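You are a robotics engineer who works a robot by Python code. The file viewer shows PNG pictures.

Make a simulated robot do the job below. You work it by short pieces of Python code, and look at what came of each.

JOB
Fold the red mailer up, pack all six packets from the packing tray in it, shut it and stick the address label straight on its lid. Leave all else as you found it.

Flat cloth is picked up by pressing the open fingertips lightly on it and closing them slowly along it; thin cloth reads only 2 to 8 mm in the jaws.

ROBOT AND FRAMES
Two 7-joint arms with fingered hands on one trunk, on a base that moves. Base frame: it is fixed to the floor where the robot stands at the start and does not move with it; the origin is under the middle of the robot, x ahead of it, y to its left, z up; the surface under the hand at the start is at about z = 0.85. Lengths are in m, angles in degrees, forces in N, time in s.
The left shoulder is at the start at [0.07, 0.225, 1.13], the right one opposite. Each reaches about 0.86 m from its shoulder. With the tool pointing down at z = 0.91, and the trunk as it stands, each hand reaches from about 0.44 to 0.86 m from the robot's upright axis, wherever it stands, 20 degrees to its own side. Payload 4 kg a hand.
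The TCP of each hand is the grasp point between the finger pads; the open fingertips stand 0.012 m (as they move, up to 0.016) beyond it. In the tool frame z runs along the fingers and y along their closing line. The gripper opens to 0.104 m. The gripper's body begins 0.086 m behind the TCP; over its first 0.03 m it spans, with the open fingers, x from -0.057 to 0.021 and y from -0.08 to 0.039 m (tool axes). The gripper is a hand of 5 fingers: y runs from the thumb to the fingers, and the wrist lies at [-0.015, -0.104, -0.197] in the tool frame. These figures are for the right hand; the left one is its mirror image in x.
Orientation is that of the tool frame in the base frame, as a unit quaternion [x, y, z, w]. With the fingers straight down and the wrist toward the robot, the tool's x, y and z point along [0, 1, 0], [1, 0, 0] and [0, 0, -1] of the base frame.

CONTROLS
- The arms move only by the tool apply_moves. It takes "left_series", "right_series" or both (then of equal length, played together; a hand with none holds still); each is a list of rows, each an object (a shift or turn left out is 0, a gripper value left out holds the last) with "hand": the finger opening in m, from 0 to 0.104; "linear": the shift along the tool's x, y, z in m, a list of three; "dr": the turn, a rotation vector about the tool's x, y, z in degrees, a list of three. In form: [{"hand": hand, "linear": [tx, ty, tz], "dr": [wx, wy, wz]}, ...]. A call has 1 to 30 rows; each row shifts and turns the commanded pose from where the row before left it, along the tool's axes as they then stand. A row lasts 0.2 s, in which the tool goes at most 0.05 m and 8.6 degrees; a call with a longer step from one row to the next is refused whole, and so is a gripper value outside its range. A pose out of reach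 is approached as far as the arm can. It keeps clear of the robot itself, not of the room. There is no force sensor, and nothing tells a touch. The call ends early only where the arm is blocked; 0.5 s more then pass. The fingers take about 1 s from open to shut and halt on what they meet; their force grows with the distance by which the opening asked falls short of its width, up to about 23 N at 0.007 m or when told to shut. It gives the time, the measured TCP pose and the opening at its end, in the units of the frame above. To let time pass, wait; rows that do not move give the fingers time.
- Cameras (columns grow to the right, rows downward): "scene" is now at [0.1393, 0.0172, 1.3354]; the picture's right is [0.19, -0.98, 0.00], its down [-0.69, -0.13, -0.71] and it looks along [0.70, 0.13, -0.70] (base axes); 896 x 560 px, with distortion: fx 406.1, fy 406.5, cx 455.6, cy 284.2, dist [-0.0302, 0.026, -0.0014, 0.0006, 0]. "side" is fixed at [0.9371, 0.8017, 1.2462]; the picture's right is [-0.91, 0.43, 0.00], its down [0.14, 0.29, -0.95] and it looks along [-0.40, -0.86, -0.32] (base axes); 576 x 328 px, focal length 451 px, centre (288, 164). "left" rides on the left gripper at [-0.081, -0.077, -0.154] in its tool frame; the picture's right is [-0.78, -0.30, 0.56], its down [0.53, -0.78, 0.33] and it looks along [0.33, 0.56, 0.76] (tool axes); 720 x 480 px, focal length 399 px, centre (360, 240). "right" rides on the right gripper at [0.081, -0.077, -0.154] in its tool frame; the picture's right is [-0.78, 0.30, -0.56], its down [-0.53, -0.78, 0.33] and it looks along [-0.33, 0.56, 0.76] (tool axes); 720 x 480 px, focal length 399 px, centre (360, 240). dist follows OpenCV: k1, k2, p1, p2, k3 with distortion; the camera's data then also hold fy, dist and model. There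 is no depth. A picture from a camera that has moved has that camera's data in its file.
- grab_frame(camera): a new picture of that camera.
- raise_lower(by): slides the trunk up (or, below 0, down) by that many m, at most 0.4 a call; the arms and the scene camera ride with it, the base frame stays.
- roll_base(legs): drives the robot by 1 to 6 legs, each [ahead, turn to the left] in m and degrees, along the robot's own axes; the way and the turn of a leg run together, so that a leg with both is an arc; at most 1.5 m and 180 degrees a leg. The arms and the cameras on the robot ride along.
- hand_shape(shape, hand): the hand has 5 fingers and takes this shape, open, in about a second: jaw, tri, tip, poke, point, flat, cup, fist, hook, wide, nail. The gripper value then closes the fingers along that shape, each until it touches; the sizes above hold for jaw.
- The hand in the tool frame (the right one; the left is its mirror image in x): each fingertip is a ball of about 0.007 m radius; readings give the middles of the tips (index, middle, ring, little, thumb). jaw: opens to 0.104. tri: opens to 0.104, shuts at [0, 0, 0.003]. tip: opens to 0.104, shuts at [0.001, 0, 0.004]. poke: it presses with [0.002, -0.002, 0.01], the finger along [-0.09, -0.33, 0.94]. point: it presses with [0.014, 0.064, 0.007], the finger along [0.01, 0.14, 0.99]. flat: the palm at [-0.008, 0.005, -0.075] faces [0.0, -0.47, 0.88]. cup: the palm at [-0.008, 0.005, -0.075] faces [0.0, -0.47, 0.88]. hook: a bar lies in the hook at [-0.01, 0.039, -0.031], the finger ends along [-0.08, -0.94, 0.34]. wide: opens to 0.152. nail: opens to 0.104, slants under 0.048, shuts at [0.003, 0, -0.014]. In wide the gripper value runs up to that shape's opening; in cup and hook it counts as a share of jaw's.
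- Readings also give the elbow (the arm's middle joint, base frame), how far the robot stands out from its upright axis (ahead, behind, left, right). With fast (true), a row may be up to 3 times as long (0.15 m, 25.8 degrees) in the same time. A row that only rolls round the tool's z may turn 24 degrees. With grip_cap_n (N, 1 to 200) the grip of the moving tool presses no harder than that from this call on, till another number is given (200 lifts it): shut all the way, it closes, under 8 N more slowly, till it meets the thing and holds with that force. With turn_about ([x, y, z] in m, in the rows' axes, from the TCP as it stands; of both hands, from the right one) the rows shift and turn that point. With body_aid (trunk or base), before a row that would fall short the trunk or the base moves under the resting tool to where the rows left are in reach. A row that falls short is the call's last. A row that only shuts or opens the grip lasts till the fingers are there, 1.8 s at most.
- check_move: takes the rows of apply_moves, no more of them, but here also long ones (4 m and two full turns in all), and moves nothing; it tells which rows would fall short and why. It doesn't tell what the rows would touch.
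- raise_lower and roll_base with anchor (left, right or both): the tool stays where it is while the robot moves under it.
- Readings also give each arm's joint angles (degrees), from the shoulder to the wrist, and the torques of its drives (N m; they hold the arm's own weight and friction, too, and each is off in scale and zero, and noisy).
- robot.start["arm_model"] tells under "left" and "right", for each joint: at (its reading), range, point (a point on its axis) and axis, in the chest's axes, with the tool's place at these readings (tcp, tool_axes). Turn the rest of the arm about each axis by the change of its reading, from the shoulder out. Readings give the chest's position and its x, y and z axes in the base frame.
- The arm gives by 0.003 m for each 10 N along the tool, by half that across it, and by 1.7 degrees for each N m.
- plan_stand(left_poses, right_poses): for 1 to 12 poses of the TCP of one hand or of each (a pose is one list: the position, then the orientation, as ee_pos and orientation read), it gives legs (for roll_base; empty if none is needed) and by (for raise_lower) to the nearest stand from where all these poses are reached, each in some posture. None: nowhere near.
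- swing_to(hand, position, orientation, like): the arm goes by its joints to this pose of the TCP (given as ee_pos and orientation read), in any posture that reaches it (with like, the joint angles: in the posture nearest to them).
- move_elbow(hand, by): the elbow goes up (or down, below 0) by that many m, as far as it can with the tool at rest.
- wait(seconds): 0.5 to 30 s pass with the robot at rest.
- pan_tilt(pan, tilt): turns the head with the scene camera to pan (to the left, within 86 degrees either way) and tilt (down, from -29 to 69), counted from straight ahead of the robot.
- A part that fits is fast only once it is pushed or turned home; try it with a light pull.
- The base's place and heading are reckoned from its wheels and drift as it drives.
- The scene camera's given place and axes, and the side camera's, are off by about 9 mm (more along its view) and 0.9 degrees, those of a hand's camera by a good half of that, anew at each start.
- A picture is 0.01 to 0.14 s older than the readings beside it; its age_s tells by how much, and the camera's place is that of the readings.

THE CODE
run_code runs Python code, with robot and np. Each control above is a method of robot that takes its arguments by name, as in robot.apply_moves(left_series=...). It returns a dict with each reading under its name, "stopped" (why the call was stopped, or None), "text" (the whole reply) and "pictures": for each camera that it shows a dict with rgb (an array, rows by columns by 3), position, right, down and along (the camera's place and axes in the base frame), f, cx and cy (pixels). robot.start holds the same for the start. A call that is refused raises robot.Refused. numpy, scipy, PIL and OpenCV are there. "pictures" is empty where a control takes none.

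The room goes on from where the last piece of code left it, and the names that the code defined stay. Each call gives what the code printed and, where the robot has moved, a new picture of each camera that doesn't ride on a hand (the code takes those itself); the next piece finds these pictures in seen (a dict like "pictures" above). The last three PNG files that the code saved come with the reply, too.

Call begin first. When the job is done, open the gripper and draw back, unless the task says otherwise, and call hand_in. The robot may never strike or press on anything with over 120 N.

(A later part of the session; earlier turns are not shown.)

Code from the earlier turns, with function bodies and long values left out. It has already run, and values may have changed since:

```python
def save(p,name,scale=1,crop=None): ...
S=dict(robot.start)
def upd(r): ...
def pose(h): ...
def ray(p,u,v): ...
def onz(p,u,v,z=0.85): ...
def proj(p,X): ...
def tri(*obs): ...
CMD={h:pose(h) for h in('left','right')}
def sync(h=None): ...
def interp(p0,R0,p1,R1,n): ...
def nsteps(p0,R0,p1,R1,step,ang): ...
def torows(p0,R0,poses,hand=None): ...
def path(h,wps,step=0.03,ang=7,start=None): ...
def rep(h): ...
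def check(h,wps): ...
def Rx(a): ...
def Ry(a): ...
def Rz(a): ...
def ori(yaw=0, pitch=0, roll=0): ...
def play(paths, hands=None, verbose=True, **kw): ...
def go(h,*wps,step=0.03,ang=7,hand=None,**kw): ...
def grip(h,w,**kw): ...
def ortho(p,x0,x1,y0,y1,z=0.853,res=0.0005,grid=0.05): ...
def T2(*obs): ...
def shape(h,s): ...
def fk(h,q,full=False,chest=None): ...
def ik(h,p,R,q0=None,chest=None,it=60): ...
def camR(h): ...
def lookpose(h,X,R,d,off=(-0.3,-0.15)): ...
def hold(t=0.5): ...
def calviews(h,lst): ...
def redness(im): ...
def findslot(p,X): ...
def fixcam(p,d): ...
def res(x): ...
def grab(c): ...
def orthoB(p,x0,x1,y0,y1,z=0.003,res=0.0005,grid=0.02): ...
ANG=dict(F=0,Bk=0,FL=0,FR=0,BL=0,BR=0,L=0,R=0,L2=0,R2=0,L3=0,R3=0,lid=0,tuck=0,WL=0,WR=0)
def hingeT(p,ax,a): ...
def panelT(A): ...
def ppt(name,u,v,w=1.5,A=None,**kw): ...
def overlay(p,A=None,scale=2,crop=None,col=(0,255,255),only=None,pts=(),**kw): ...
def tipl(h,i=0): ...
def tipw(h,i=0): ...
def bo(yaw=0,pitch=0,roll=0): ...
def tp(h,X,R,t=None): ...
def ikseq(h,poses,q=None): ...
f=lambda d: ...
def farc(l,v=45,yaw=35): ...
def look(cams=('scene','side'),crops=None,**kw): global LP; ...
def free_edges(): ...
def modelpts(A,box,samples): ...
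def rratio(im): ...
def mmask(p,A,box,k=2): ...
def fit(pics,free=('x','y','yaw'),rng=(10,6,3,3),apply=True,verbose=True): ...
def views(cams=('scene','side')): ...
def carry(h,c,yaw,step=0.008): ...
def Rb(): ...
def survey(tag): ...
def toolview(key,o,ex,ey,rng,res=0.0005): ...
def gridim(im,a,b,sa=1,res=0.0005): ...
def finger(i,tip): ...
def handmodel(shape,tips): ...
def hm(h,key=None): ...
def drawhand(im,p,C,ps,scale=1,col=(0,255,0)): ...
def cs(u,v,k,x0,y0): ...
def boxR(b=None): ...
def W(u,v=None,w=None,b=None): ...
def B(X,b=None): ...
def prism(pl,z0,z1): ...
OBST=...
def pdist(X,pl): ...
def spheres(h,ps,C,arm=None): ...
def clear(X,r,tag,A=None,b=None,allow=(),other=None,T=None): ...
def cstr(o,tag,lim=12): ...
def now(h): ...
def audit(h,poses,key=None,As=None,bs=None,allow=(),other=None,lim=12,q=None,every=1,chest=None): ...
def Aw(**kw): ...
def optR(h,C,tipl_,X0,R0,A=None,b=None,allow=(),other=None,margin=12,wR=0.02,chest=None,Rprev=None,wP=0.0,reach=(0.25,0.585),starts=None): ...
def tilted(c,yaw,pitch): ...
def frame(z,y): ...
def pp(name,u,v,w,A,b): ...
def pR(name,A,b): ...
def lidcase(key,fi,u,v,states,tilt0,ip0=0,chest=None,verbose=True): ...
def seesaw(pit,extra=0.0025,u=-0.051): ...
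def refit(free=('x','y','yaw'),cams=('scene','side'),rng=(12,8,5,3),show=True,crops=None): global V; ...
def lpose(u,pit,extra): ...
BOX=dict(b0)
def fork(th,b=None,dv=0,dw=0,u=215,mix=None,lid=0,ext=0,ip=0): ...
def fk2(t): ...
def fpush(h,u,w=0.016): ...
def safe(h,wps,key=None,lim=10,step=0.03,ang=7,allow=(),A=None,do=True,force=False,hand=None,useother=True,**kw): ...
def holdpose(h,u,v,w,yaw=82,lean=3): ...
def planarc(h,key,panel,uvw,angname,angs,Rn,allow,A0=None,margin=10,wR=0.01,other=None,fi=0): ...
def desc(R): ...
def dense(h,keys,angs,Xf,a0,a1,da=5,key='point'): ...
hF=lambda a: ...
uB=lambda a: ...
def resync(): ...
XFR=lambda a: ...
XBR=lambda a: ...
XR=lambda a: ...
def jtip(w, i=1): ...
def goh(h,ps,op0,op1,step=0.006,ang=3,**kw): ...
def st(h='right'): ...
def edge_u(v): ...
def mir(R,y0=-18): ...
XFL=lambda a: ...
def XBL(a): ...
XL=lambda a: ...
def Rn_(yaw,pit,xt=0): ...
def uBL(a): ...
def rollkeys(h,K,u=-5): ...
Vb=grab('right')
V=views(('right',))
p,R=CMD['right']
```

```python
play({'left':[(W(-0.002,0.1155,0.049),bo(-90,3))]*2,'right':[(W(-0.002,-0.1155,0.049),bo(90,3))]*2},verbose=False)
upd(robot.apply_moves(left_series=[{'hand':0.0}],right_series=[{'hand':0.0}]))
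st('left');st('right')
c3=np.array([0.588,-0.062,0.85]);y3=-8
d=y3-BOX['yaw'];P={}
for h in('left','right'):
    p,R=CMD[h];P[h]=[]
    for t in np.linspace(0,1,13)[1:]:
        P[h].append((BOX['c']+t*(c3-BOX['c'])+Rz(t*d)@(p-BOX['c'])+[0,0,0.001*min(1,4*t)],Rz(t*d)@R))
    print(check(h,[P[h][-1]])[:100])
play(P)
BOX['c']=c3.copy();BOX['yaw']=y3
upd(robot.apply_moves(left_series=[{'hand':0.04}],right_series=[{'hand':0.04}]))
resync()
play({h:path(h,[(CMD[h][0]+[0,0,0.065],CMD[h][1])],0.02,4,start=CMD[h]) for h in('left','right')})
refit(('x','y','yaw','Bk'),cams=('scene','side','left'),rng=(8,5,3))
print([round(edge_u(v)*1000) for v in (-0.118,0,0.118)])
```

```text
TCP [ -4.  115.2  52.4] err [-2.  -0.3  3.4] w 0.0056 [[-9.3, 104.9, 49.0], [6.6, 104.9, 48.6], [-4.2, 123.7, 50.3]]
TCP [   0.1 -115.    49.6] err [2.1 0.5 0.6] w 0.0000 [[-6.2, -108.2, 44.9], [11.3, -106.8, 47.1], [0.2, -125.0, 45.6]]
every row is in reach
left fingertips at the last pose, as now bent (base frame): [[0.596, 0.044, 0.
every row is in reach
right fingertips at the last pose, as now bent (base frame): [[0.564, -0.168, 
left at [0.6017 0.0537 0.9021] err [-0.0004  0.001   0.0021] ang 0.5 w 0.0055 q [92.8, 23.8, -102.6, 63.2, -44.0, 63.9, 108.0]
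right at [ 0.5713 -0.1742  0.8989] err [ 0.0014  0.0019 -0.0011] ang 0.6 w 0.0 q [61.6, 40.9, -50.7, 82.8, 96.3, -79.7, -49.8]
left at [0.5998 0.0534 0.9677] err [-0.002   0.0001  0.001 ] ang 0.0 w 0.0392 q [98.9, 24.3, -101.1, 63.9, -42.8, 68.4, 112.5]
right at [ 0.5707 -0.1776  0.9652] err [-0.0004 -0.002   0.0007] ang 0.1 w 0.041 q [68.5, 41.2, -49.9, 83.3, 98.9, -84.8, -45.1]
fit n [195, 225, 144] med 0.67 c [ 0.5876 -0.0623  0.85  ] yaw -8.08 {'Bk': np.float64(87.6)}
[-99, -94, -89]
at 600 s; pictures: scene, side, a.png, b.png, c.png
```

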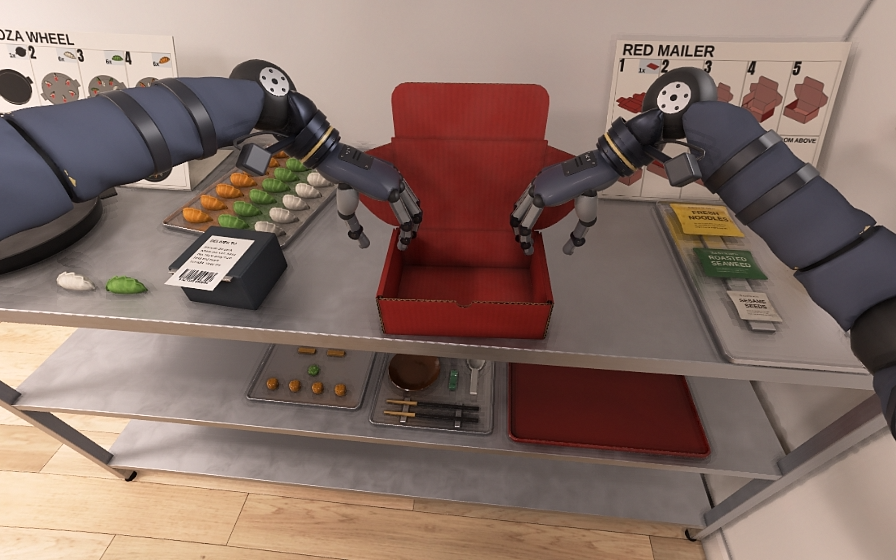

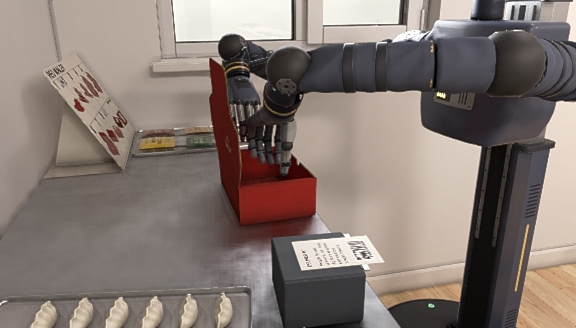

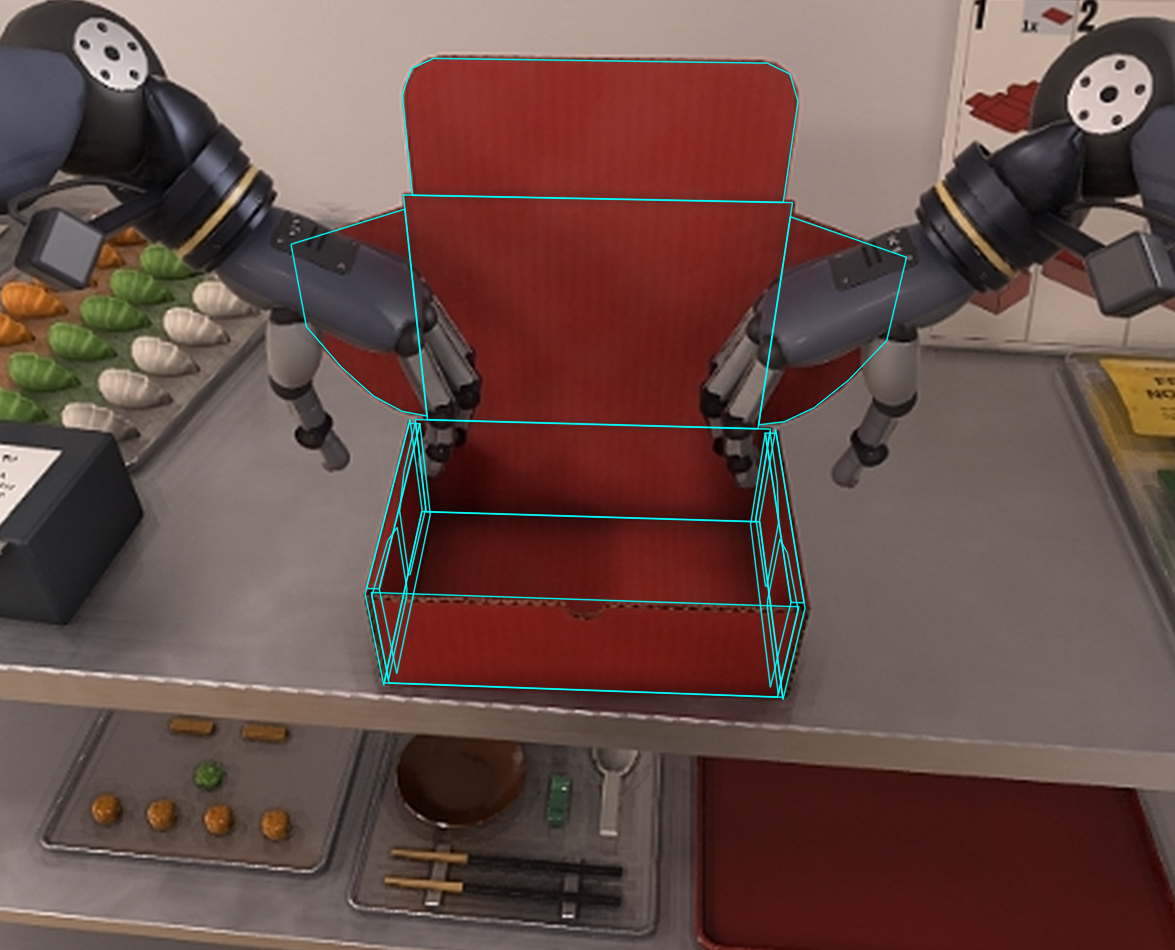

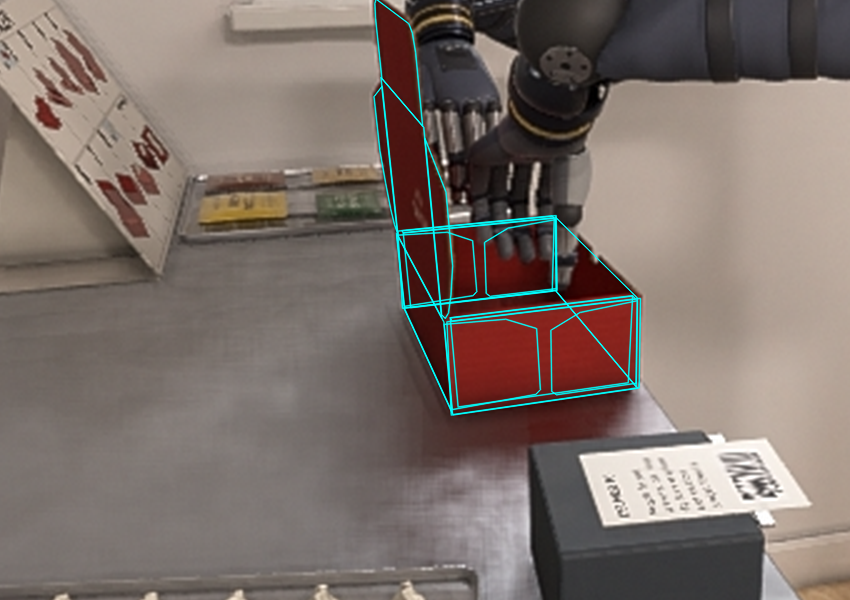

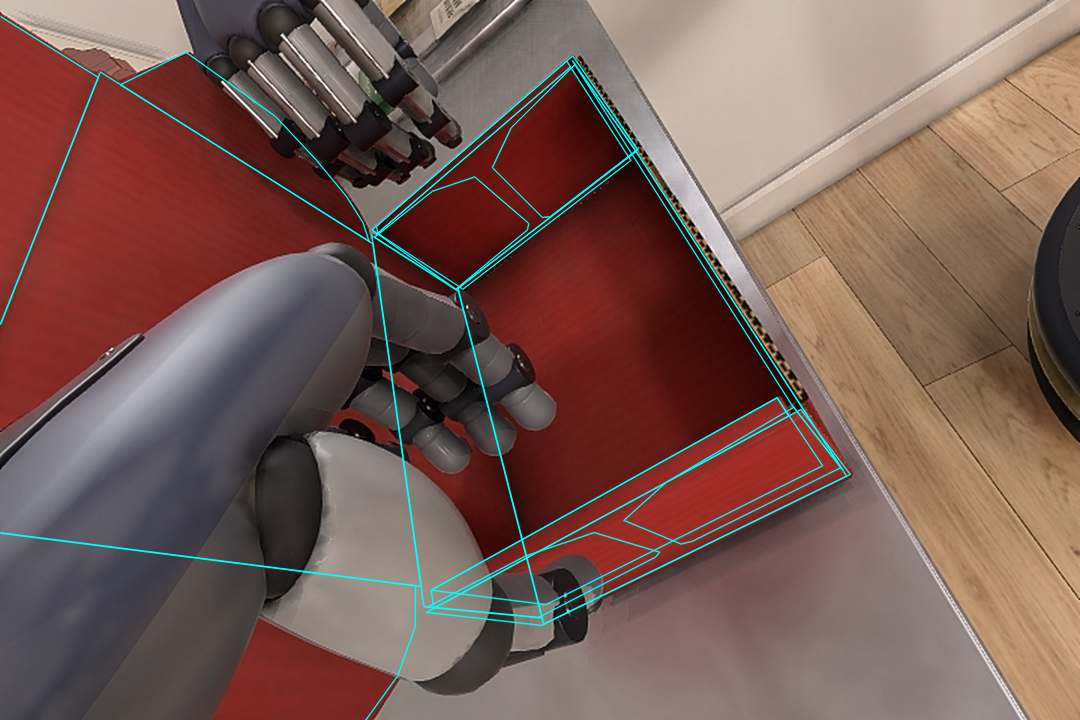

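```python
safe('left',[(np.array([0.55,0.10,1.0]),bo(-85,8)),(np.array([0.47,0.17,1.03]),ori(-70,15))],('jaw',0.04),lim=8)
safe('right',[(np.array([0.53,-0.2,1.0]),bo(80,8)),(np.array([0.47,-0.22,1.02]),ori(60,15))],('jaw',0.04),lim=8)
upd(robot.pan_tilt(pan=-50,tilt=40))
Vs=grab('scene')
save(Vs,'a.png',1.6); 
print({k:v.shape for k,v in OBST.items()})
```

```text
left clear:  
left at [0.4694 0.1714 1.0292] err [-0.0006  0.0014 -0.0008] ang 0.5 w 0.0392 q [112.3, 69.0, -104.4, 114.8, -52.5, 46.4, 144.0]
right clear:  
right at [ 0.4713 -0.2196  1.0202] err [0.0013 0.0004 0.0002] ang 0.3 w 0.0411 q [52.5, 70.9, -35.9, 117.5, 104.8, -61.7, -20.1]
{'printer': (12, 4), 'tray': (12, 4), 'gyoza': (12, 4), 'card': (8, 4), 'table': (12, 4), 'sill': (12, 4)}
at 606 s; pictures: scene, side, a.png
```

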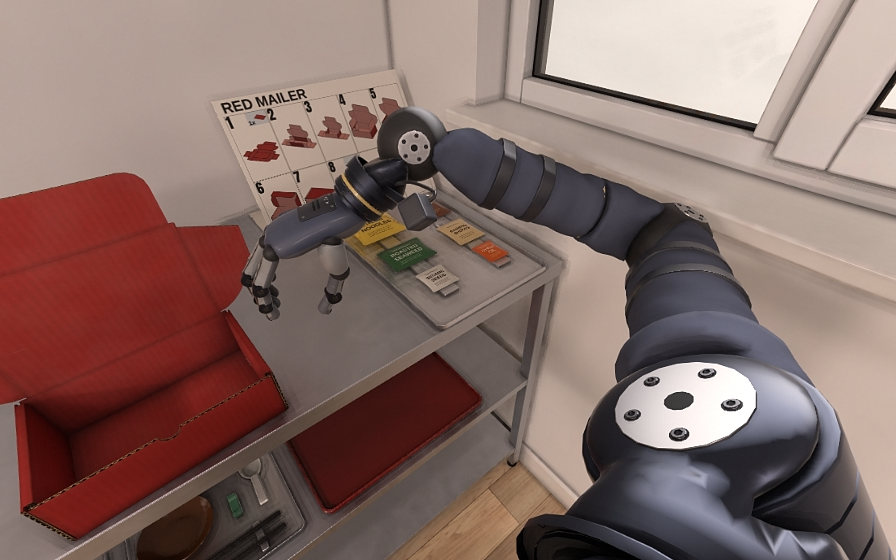

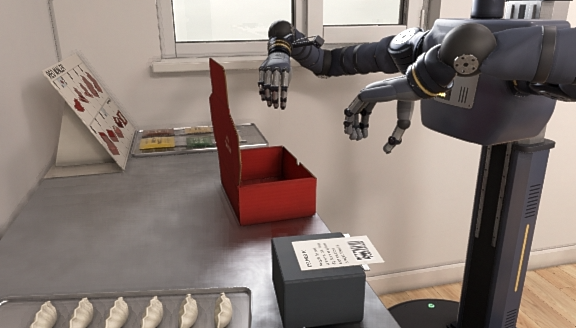

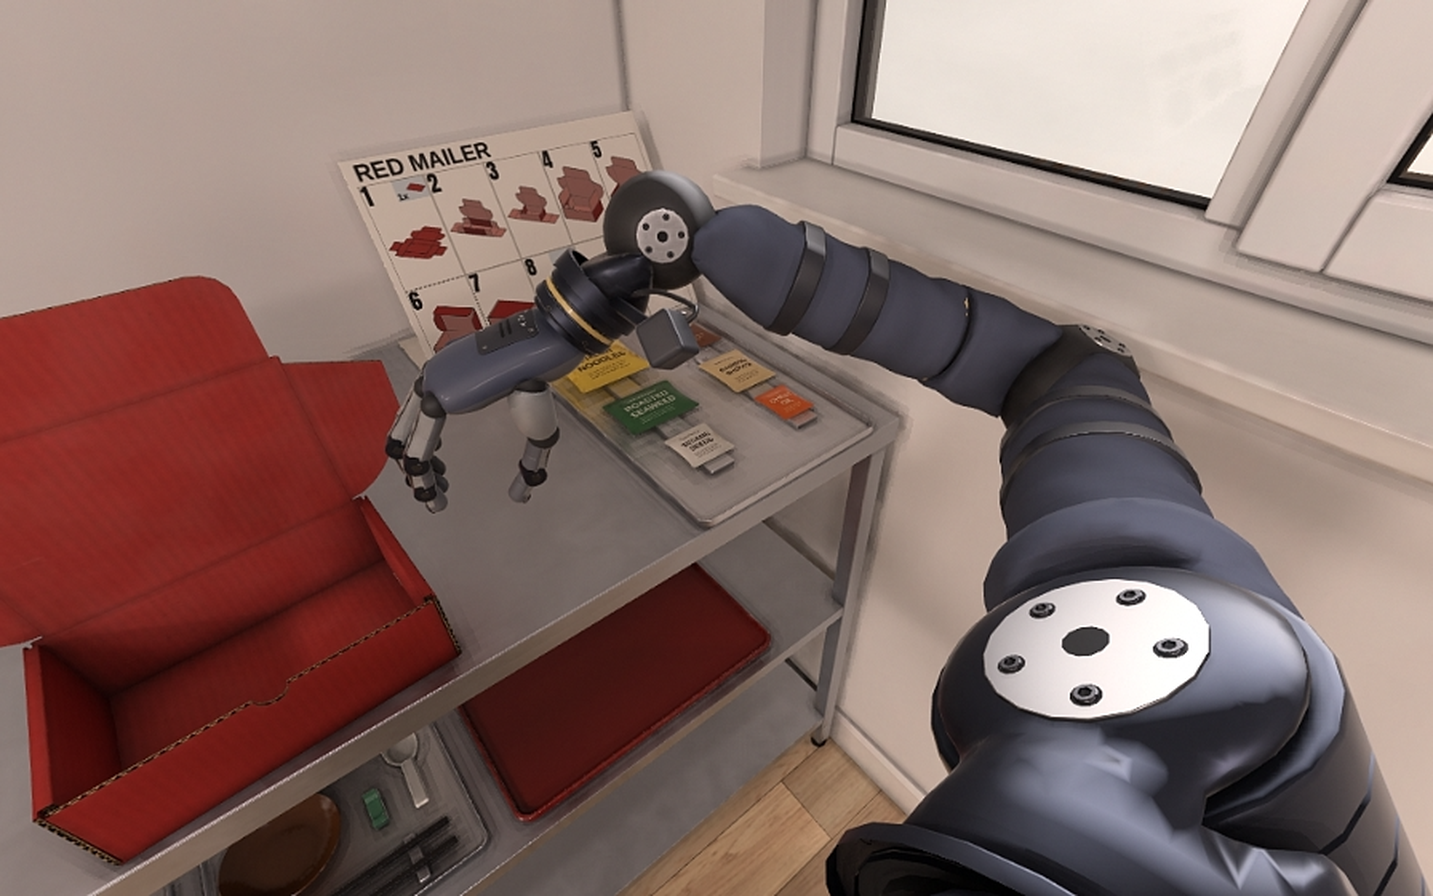

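```python
print(OBST['sill'].round(3)[::2])
def armclr(h,ps,q=None):
    q,e,pts=ik(h,*ps,q if q is not None else S[h+'_joint angles']);return q,e,pts
v1=(np.array([0.56,-0.36,1.02]),ori(20,5))
v2=(np.array([0.60,-0.47,0.99]),ori(-10,0))
q=None
for ps in (v1,v2):
    q,e,pts=armclr('right',ps,q);print(q.round(0),e,'elbow',pts[3].round(3),'wrist',pts[5].round(3))
safe('right',[v1,v2],('jaw',0.04),lim=25)
print(S['right_elbow'])
Vr1=grab('right');Vs=grab('scene')
save(Vr1,'a.png',1.6)
```

```text
[[ 0.     0.    -1.     1.03 ]
 [ 0.182  0.983  0.     0.571]
 [ 1.     0.     0.    -0.7  ]
 [-1.     0.    -0.    -0.3  ]
 [ 0.    -1.    -0.    -0.9  ]
 [ 0.    -0.     1.    -1.085]]
[ 62.  70. -41. 102.  80. -72.   7.] 0.00029649982009172547 elbow [ 0.19  -0.53   1.085] wrist [ 0.451 -0.415  1.207]
[ 64.  66. -45.  87.  63. -77.  24.] 3.5183396380024844e-05 elbow [ 0.208 -0.522  1.082] wrist [ 0.494 -0.467  1.187]
right clear: sill/arm:31@0.16 
right at [ 0.6001 -0.4707  0.9882] err [ 0.0001 -0.0007 -0.0018] ang 0.6 w 0.0411 q [64.7, 66.5, -45.1, 86.8, 63.9, -76.4, 23.5]
[0.2097, -0.5209, 1.0808]
at 608 s; pictures: scene, side, a.png
```

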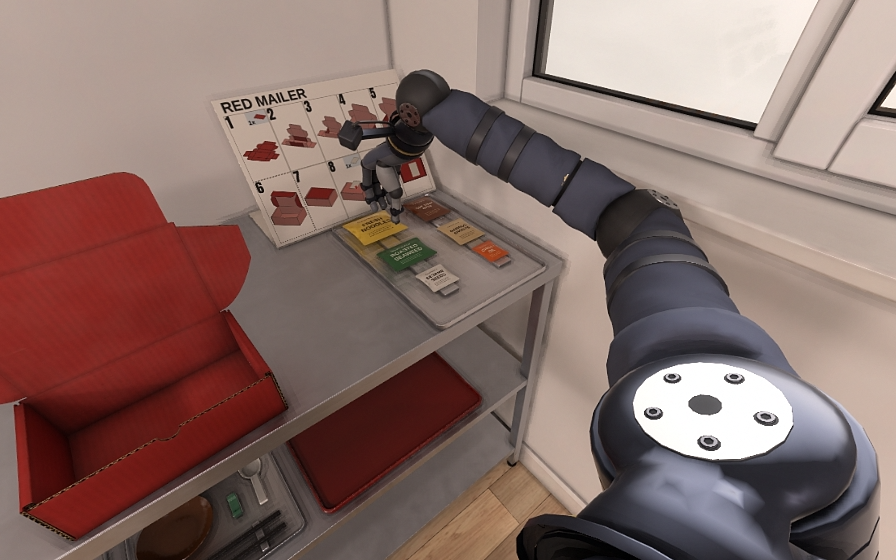

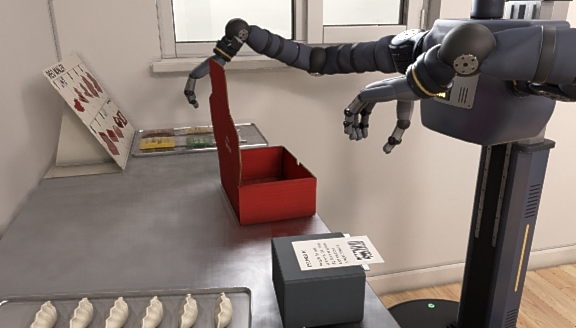

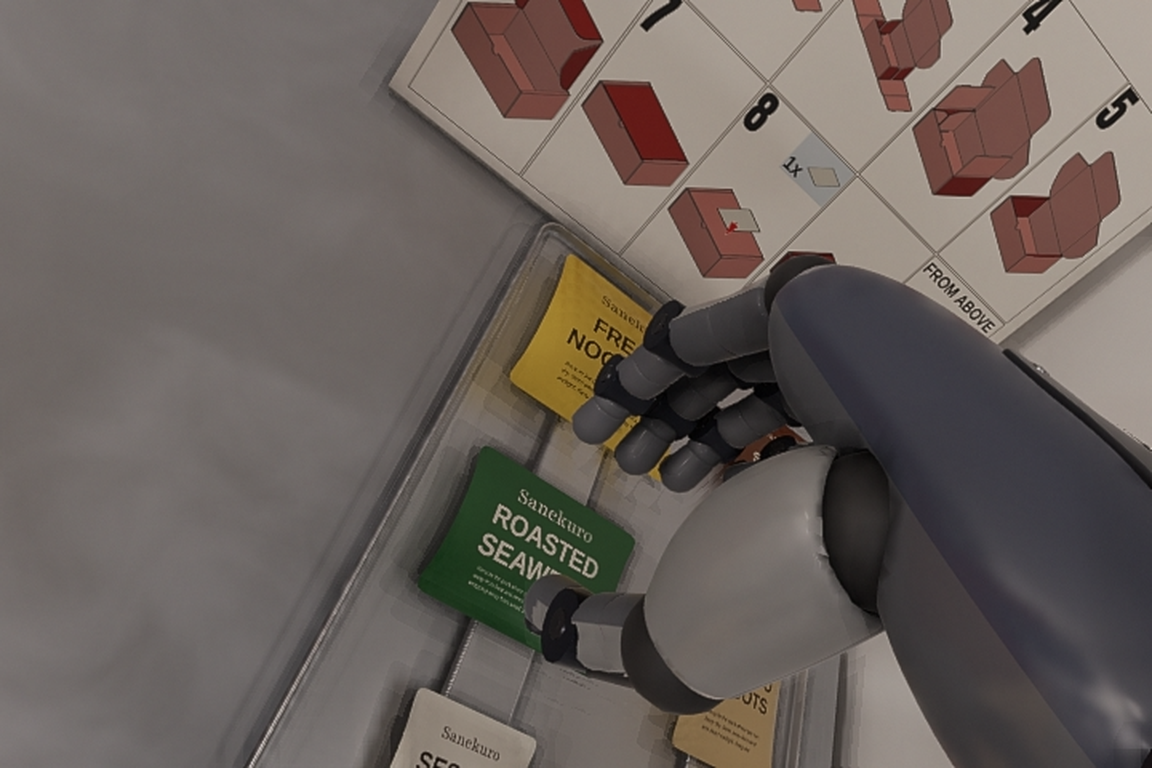

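```python
upd(robot.move_elbow(hand='right',by=-0.15));resync();rep('right');print(S['right_elbow'])
# rough packet centres from the scene picture
pc={n:onz(Vs,u,v,0.875) for n,(u,v) in dict(yel=(375,228),grn=(406,256),wht=(437,277),brn=(427,209),tan=(460,231),org=(490,251)).items()}
print({n:v.round(3) for n,v in pc.items()})
from PIL import Image,ImageDraw
mk=Image.new('L',(720,480),0);ImageDraw.Draw(mk).polygon([(345,265),(405,180),(480,150),(545,155),(720,280),(720,480),(585,480),(545,410),(440,455),(385,430),(320,405),(320,355),(395,360),(420,310)],fill=1);mk=np.array(mk)
pR_,RR_=pose('right')
camT={k:RR_.T@(np.array(Vr1[k])-(pR_ if k=='position' else 0)) for k in('position','right','down','along')}
def camat(ps):
    c=dict(Vr1);c['position']=ps[0]+ps[1]@camT['position']
    for k in('right','down','along'): c[k]=ps[1]@camT[k]
    return c
def score(ps,names):
    c=camat(ps);X=np.array([pc[n]+[a,b,0] for n in names for a in(-.045,.045) for b in(-.05,.05)])
    uv=proj(c,X)
    if (uv<5).any() or (uv[:,0]>715).any() or (uv[:,1]>475).any(): return 9
    if mk[uv[:,1].astype(int),uv[:,0].astype(int)].any(): return 8
    return np.linalg.norm(X-c['position'],axis=1).mean()
res=[]
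for x in np.arange(0.40,0.66,0.04):
  for y in np.arange(-0.60,-0.36,0.04):
    for z in (0.94,0.98,1.03):
      for yaw in range(-80,41,20):
        for pit in(-30,-15,0,15):
            ps=(np.array([x,y,z]),ori(yaw,pit));s=score(ps,list(pc))
            if s<5: res.append((round(s,3),x.round(2),y.round(2),z,yaw,pit))
res.sort();print(len(res));print(res[:25])
```

```text
right at [ 0.6009 -0.4709  0.9893] err [0. 0. 0.] ang 0.0 w 0.0411 q [49.8, 27.0, 15.2, 86.8, 16.7, -105.1, -9.2]
[0.3044, -0.3797, 0.9561]
{'yel': array([ 0.72 , -0.535,  0.875]), 'grn': array([ 0.596, -0.505,  0.875]), 'wht': array([ 0.507, -0.495,  0.875]), 'brn': array([ 0.69 , -0.666,  0.875]), 'tan': array([ 0.572, -0.642,  0.875]), 'org': array([ 0.48 , -0.622,  0.875])}
1
[(np.float64(0.424), np.float64(0.4), np.float64(-0.52), 1.03, -40, 15)]
at 611 s; pictures: scene, side
```

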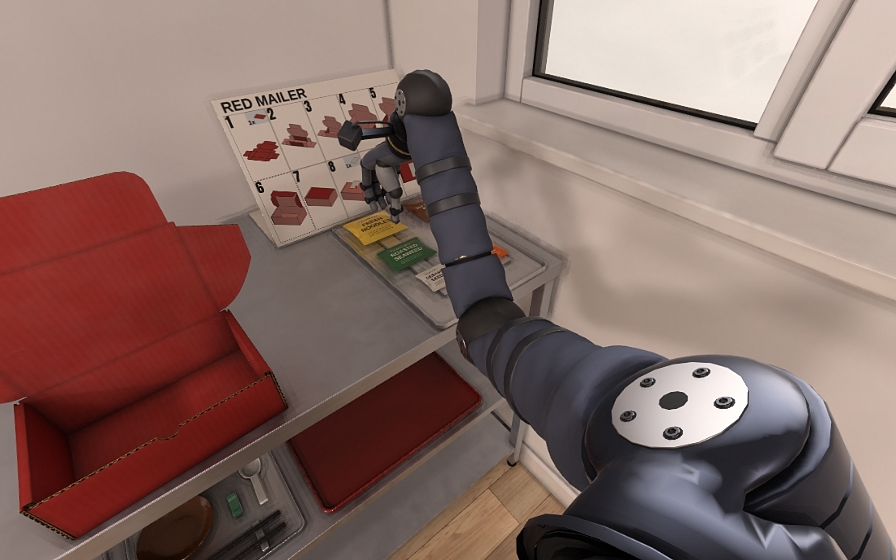

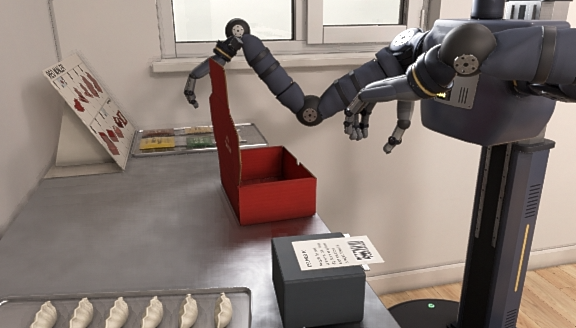

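```python
def cand(names,top=8):
    res=[]
    for x in np.arange(0.44,0.70,0.04):
      for y in np.arange(-0.64,-0.36,0.04):
        for z in (0.93,0.96,1.0):
          for yaw in range(-70,31,20):
            for pit in(-15,0,15):
                ps=(np.array([x,y,z]),ori(yaw,pit));s=score(ps,names)
                if s<5: res.append((round(float(s),3),round(float(x),2),round(float(y),2),z,yaw,pit))
    res.sort();out=[]
    for r in res[:80]:
        ps=(np.array(r[1:4]),ori(*r[4:]));q,e,pts=ik('right',*ps,S['right_joint angles'])
        X,rr,tag=spheres('right',ps,hm('right',('jaw',0.04)),pts);o=clear(X,rr,tag);m=min(v.min() for v in o.values())
        if e<0.001 and m>30: out.append(r);print(r,q.round(0),round(m))
        if len(out)>=top: break
    return out
for g in (['yel','grn'],['grn','wht'],['brn','tan'],['tan','org'],['yel','brn']): print(g);cand(g,3)
```

```text
['yel', 'grn']
(0.248, 0.56, -0.56, 0.93, -50, 0) [  41.   27.   20.   88.   -5. -100.   17.] 35
(0.262, 0.56, -0.52, 0.93, -50, 0) [  39.   24.   17.   93.   -7. -104.   19.] 35
(0.263, 0.56, -0.56, 0.93, -30, 0) [ 39.  30.  23.  87.  10. -98.  -1.] 35
['grn', 'wht']
(0.24, 0.52, -0.56, 0.93, -10, 0) [  34.   34.   31.   91.   26. -102.  -19.] 35
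(0.242, 0.48, -0.56, 0.93, -30, 15) [ 19.  25.  39. 113.  15. -91.  -4.] 31
(0.244, 0.48, -0.56, 0.93, -30, 0) [  28.   31.   33.  103.   14. -106.   -3.] 35
['brn', 'tan']
(0.338, 0.48, -0.56, 0.96, -70, 15) [  29.   25.   20.  111.  -23. -105.   29.] 42
(0.345, 0.52, -0.56, 0.96, -50, 15) [ 29.  26.  24. 108.  -7. -95.  16.] 48
(0.349, 0.6, -0.56, 1.0, -70, 15) [ 50.  24.   8.  83. -28. -98.  35.] 53
['tan', 'org']
(0.307, 0.44, -0.56, 0.96, -70, 15) [  23.   26.   24.  118.  -21. -108.   27.] 36
(0.321, 0.44, -0.56, 0.96, -50, 15) [  20.   26.   34.  122.   -2. -101.   12.] 35
(0.333, 0.48, -0.56, 1.0, -70, 15) [  34.   29.   17.  111.  -22. -110.   28.] 42
['yel', 'brn']
(0.29, 0.6, -0.52, 0.93, -70, 0) [  49.   21.   11.   79.  -22. -103.   38.] 35
(0.298, 0.6, -0.52, 0.93, -70, 15) [ 41.  18.   8.  87. -32. -95.  41.] 31
(0.299, 0.56, -0.56, 0.93, -50, 0) [  41.   27.   20.   88.   -5. -100.   17.] 35
at 611 s; pictures: none, as the robot has not moved
```

```python
PV=[Vr1]
for ps in [(np.array([0.60,-0.54,0.975]),ori(-68,14)),(np.array([0.56,-0.55,0.955]),ori(-48,5)),(np.array([0.49,-0.55,0.955]),ori(-28,12)),(np.array([0.46,-0.56,0.965]),ori(-65,17))]:
    if safe('right',[ps],('jaw',0.04),lim=25) is False: continue
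    print(S['right_elbow']);PV.append(grab('right'))
ims=[ortho(p,0.42,0.82,-0.76,-0.43,z=0.872,res=0.0006) for p in PV[1:]]
Image.fromarray(np.hstack(ims[:2])).save('a.png');Image.fromarray(np.hstack(ims[2:])).save('b.png')
save(PV[2],'c.png',1.6)
```

```text
right clear:  
right at [ 0.599  -0.5404  0.9758] err [-0.001  -0.0004  0.0008] ang 0.2 w 0.0411 q [46.4, 22.4, 7.8, 86.3, -27.1, -98.0, 35.9]
[0.3043, -0.3551, 0.9336]
right clear:  
right at [ 0.5605 -0.5503  0.955 ] err [ 0.0005 -0.0003  0.    ] ang 0.3 w 0.0411 q [39.9, 26.8, 18.8, 93.8, -5.9, -99.8, 15.7]
[0.2693, -0.3805, 0.9176]
right clear:  
right at [ 0.4884 -0.5494  0.9561] err [-0.0016  0.0006  0.0011] ang 0.3 w 0.0411 q [24.4, 28.2, 35.0, 111.8, 16.0, -98.1, -2.6]
[0.2029, -0.3917, 0.8775]
right clear:  
right at [ 0.4585 -0.5592  0.9658] err [-0.0015  0.0008  0.0008] ang 0.4 w 0.0411 q [25.0, 23.5, 24.4, 117.6, -20.8, -102.8, 22.9]
[0.2151, -0.3629, 0.8671]
at 617 s; pictures: scene, side, a.png, b.png, c.png
```

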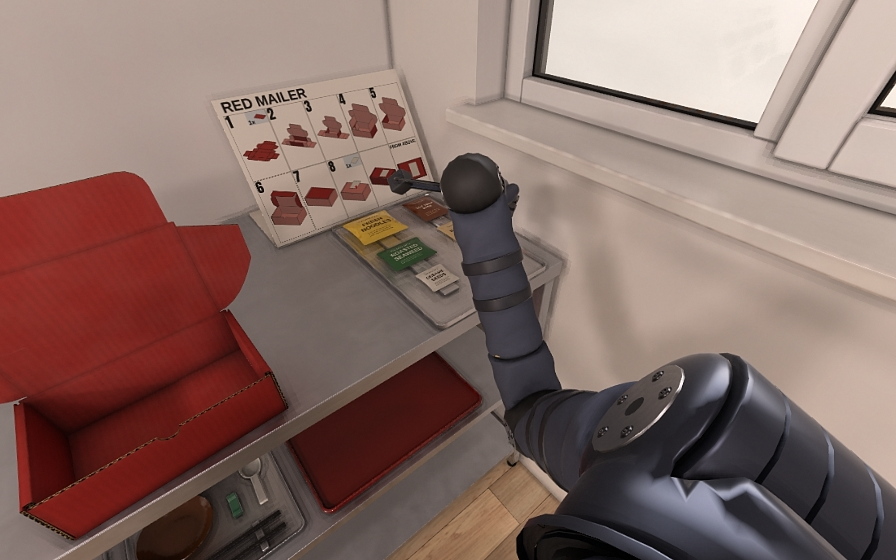

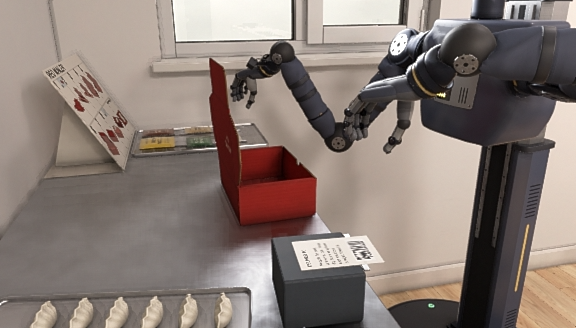

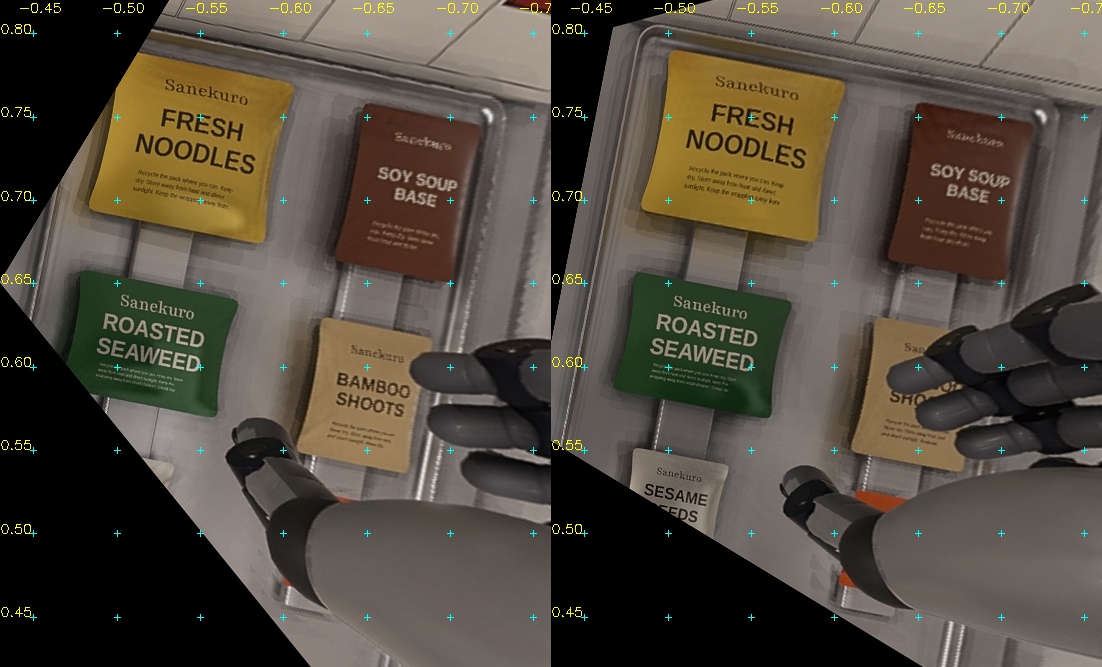

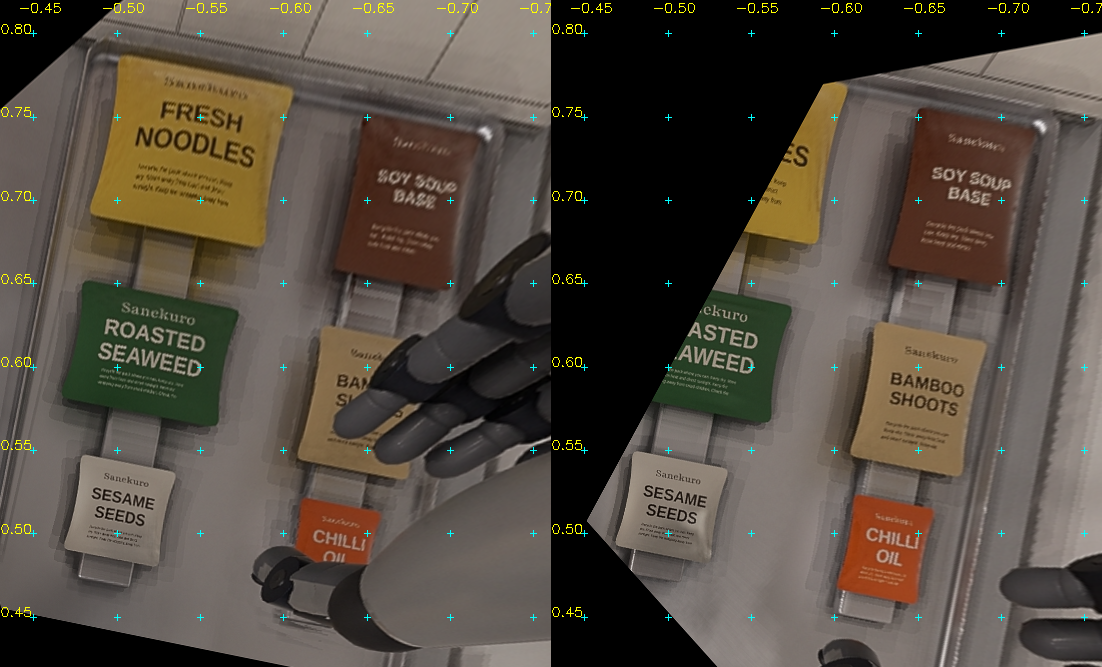

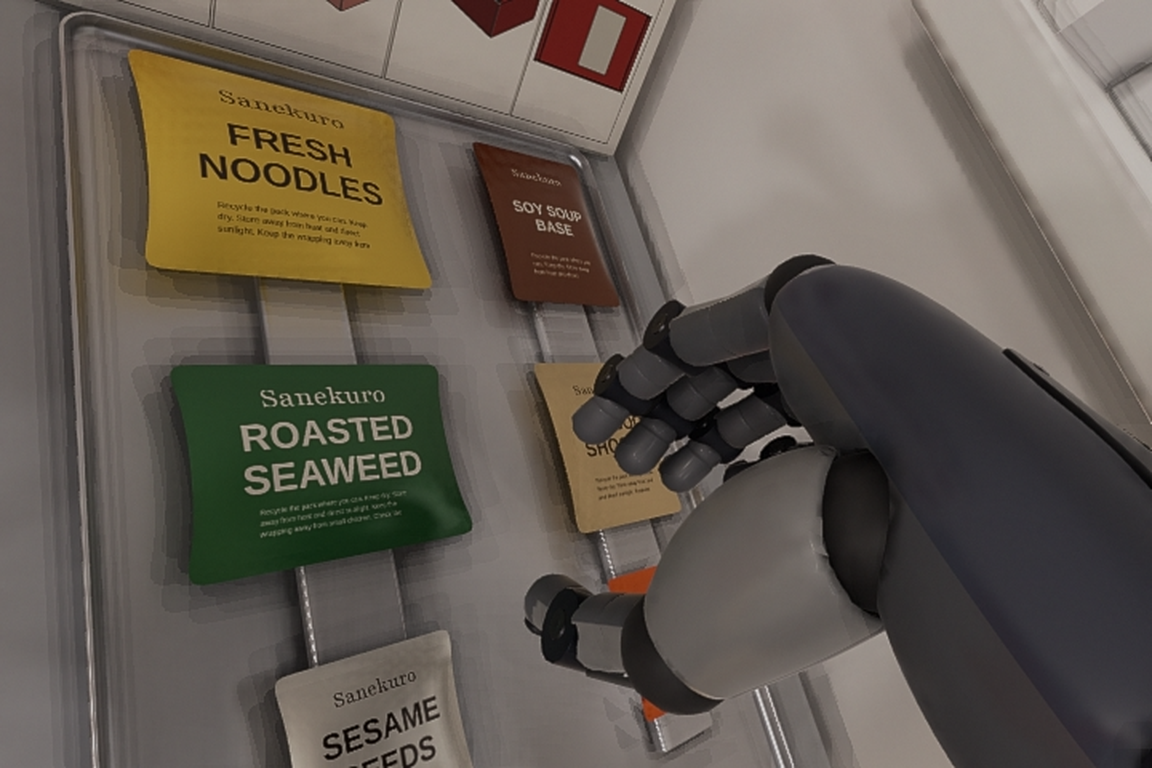

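```python
def ob(k,c,r):
    if k in(2,4): c-=551
    X=np.array([0.82-r*0.0006,-0.43-c*0.0006,0.872]);uv=proj(PV[k],X[None])[0];return (PV[k],uv[0],uv[1])
D={'yel':{'FL':[(2,670,49),(3,120,54)],'FR':[(1,294,82),(2,846,80),(3,293,87)],'NR':[(1,265,243),(2,817,241),(3,264,247)],'NL':[(1,88,210),(2,640,210),(3,90,215)],'T':[(1,188,127),(2,738,120),(3,188,113)]},
'grn':{'FL':[(1,80,270),(2,635,271),(3,84,280)],'FR':[(1,238,299),(2,792,301),(3,239,309),(4,792,304)],'NR':[(1,217,417),(2,771,418),(3,217,426),(4,770,423)],'NL':[(2,612,388),(3,62,397)],'T':[(1,153,331),(2,706,331),(3,154,336)]},
'wht':{'FL':[(2,633,448),(3,81,455),(4,634,451)],'FR':[(2,729,463),(3,176,471),(4,728,467)],'NR':[(3,160,567),(4,710,563)],'NL':[(3,64,549),(4,615,545)],'T':[(2,676,494),(3,123,500),(4,675,495)]},
'brn':{'FL':[(1,364,102),(2,917,101),(3,362,114),(4,920,106)],'FR':[(1,481,122),(2,1033,121),(3,478,133),(4,1037,127)],'NR':[(1,452,283),(2,1005,281),(3,449,290),(4,1006,286)],'NL':[(1,335,261),(2,887,260),(3,333,270),(4,888,264)],'T':[(1,416,197),(2,968,193),(3,415,199),(4,970,196)]},
'tan':{'FL':[(1,321,317),(2,874,319),(3,321,326),(4,876,321)],'FR':[(1,433,336),(4,988,338)],'NR':[(1,408,474),(2,963,472),(3,408,480),(4,962,476)],'NL':[(1,297,452),(2,850,452),(3,297,459),(4,850,455)],'T':[(1,370,405),(4,923,405)]},
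'org':{'FL':[(2,855,490),(3,302,498),(4,855,494)],'FR':[(3,381,509),(4,933,506)],'NR':[(4,917,603)],'NL':[(2,838,584),(4,837,589)]}}
PK={}
for n,d in D.items():
    o={}
    for k,l in d.items():
        if len(l)>1:
            X,e=tri(*[ob(*a) for a in l]);o[k]=X;print(n,k,X.round(4),e)
    PK[n]=o
```

```text
yel FL [ 0.7959 -0.5034  0.8669] [0.0004, 0.0004]
yel FR [ 0.7729 -0.6085  0.8695] [0.0006, 0.0011, 0.0007]
yel NR [ 0.6752 -0.5907  0.8698] [0.0007, 0.0012, 0.0007]
yel NL [ 0.6953 -0.4844  0.8686] [0.0006, 0.0006, 0.0006]
yel T [ 0.7403 -0.5381  0.8803] [0.0004, 0.0007, 0.0004]
grn FL [ 0.6594 -0.4815  0.8649] [0.0014, 0.001, 0.0007]
grn FR [ 0.6411 -0.5781  0.8659] [0.0008, 0.0005, 0.0006, 0.0009]
grn NR [ 0.5685 -0.5649  0.8659] [0.0007, 0.0011, 0.0007, 0.0005]
grn NL [ 0.5882 -0.4686  0.8626] [0.0004, 0.0004]
grn T [ 0.6216 -0.524   0.8686] [0.0006, 0.0008, 0.0002]
wht FL [ 0.5509 -0.4809  0.8653] [0.0002, 0.0007, 0.0009]
wht FR [ 0.5416 -0.5403  0.8639] [0.0003, 0.0006, 0.0004]
wht NR [ 0.482  -0.5309  0.8611] [0.0001, 0.0001]
wht NL [ 0.4933 -0.4706  0.8616] [0.0002, 0.0002]
wht T [ 0.523  -0.5065  0.8663] [0.0006, 0.0009, 0.001]
brn FL [ 0.7631 -0.6556  0.8657] [0.0008, 0.0015, 0.0015, 0.0018]
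brn FR [ 0.7506 -0.7273  0.8659] [0.0007, 0.0017, 0.0013, 0.0019]
brn NR [ 0.6513 -0.7066  0.868 ] [0.0008, 0.0016, 0.0013, 0.0011]
brn NL [ 0.6648 -0.6358  0.8671] [0.0008, 0.0013, 0.0013, 0.0009]
brn T [ 0.703  -0.6811  0.8711] [0.0009, 0.0016, 0.0008, 0.0009]
tan FL [ 0.6299 -0.6283  0.8668] [0.0006, 0.0002, 0.0008, 0.0013]
tan FR [ 0.6182 -0.6937  0.8699] [0.0008, 0.0008]
tan NR [ 0.5349 -0.6804  0.868 ] [0.0013, 0.0017, 0.0011, 0.0007]
tan NL [ 0.5477 -0.6126  0.8675] [0.0008, 0.0009, 0.0008, 0.0007]
tan T [ 0.5769 -0.6526  0.872 ] [0.0004, 0.0004]
org FL [ 0.5247 -0.6189  0.864 ] [0.0001, 0.0006, 0.0006]
org FR [ 0.5173 -0.6667  0.8649] [0.0003, 0.0003]
org NL [ 0.4658 -0.6093  0.8629] [0.0001, 0.0001]
at 617 s; pictures: none, as the robot has not moved
```

```python
safe('left',[(np.array([0.36,0.23,1.03]),ori(-85,15))],('jaw',0.04),lim=8)
safe('right',[(np.array([0.45,-0.53,0.985]),ori(-65,17))],('jaw',0.04),lim=8)
upd(robot.pan_tilt(pan=-5,tilt=62))
Va=grab('scene');save(Va,'a.png',1.3)
print(S['robot x, y, heading'],S['stands out'])
```

```text
left clear:  
left at [0.3607 0.228  1.0316] err [ 0.0007 -0.002   0.0016] ang 0.6 w 0.0392 q [111.5, 86.7, -99.1, 123.9, -42.4, 64.6, 127.2]
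right clear:  
right at [ 0.4488 -0.5293  0.9861] err [-0.0012  0.0007  0.0011] ang 0.4 w 0.0411 q [26.8, 22.9, 21.2, 122.8, -23.4, -109.3, 21.8]
[-0.0032, 0.0026, -0.1] [0.482, 0.27, 0.621, 0.586]
at 622 s; pictures: scene, side, a.png
```

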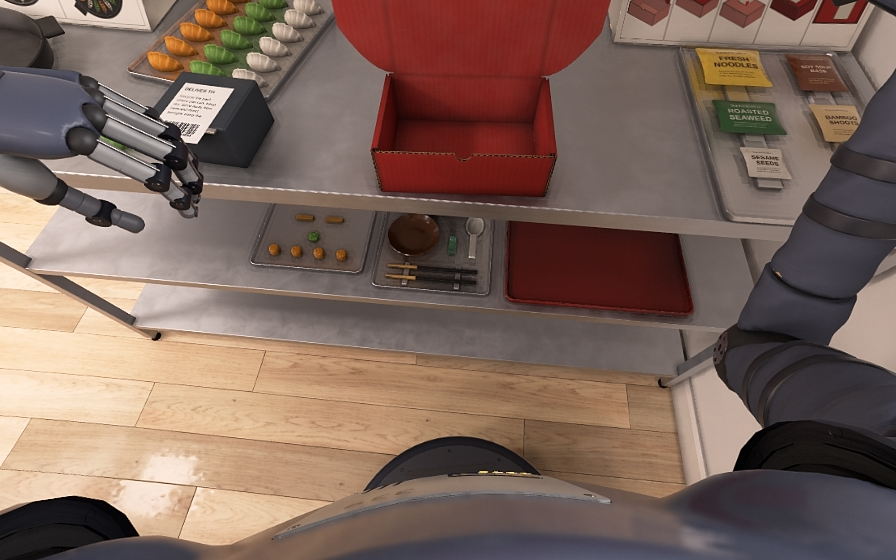

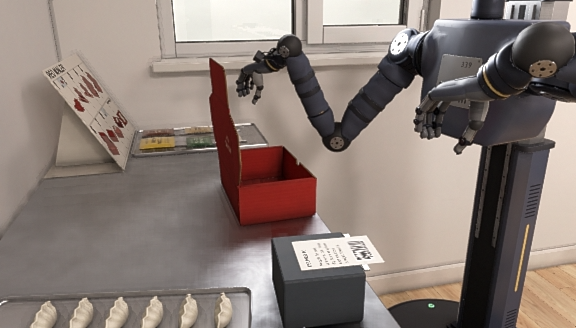

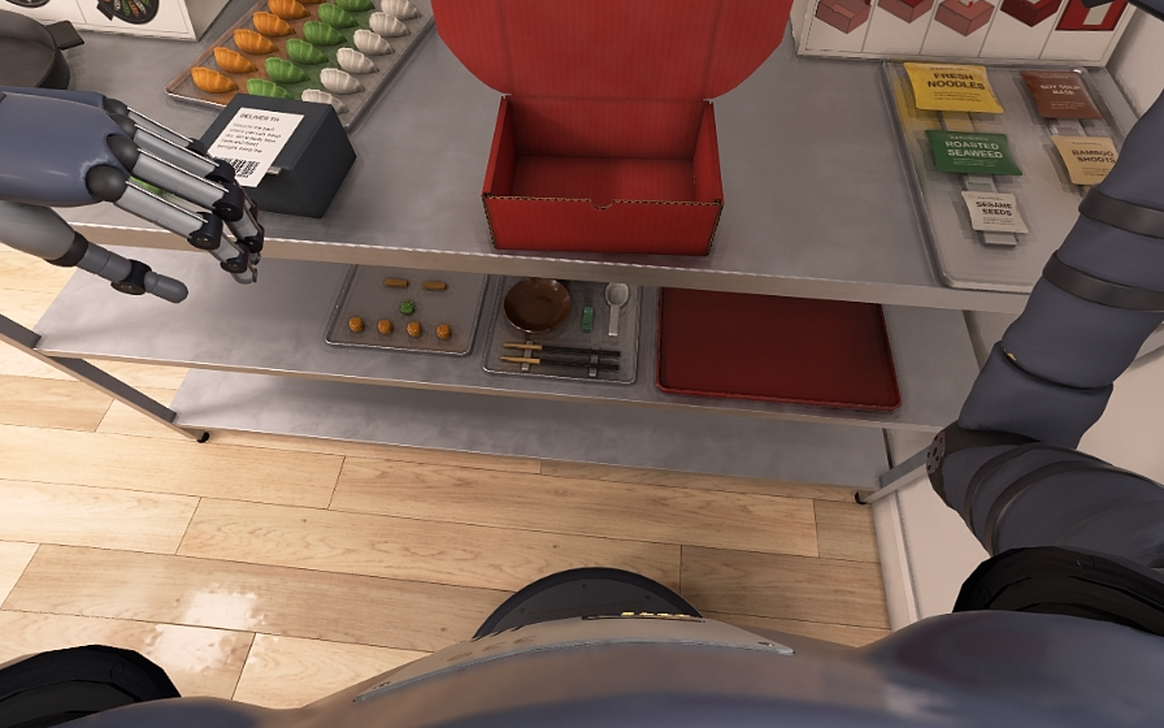

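```python
print(onz(Va,455,437,0.2).round(3),onz(Va,455,437,0.3).round(3))
upd(robot.move_elbow(hand='right',by=0.11));print(S['right_elbow'],S['left_elbow']);rep('right')
upd(robot.pan_tilt(pan=-10,tilt=50))
BOX0=dict(BOX,c=BOX['c'].copy())
if S['right_elbow'][2]>0.94 and S['right_elbow'][1]>-0.52:
    r=upd(robot.roll_base(legs=[[0.16,0]]));print(r['stopped'],S['robot x, y, heading'],S['chest position'])
    resync();rep('right');rep('left')
    refit(('x','y','yaw'),cams=('scene','left'),rng=(12,8,5,3),crops={'scene':(200,20,750,520)})
    print(BOX0,BOX)
```

```text
[ 0.268 -0.018  0.2  ] [ 0.255 -0.017  0.3  ]
[0.1336, -0.5126, 0.9822] [0.1097, 0.5527, 1.1408]
right at [ 0.4486 -0.5299  0.9845] err [-0.0014  0.0001 -0.0005] ang 0.1 w 0.0411 q [15.8, 60.7, 4.4, 122.6, 14.3, -113.0, 65.8]
None [0.1587, -0.0006, 0.2] [0.1632, 0.0009, 1.1293]
right at [ 0.6122 -0.5259  0.9858] err [0. 0. 0.] ang 0.0 w 0.0411 q [15.8, 60.6, 4.6, 122.6, 14.3, -112.9, 65.7]
left at [0.5202 0.2318 1.0316] err [0. 0. 0.] ang 0.0 w 0.0392 q [111.5, 86.7, -99.1, 123.8, -42.3, 64.6, 127.1]
fit n [207, 173] med 0.34 c [ 0.5883 -0.0618  0.85  ] yaw -7.86 {}
{'c': array([ 0.5876, -0.0623,  0.85  ]), 'yaw': np.float64(-8.08312916593736), 'pitch': 0} {'c': array([ 0.5883, -0.0618,  0.85  ]), 'yaw': np.float64(-7.862038165682601), 'pitch': 0}
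at 627 s; pictures: scene, side, a.png, b.png
```

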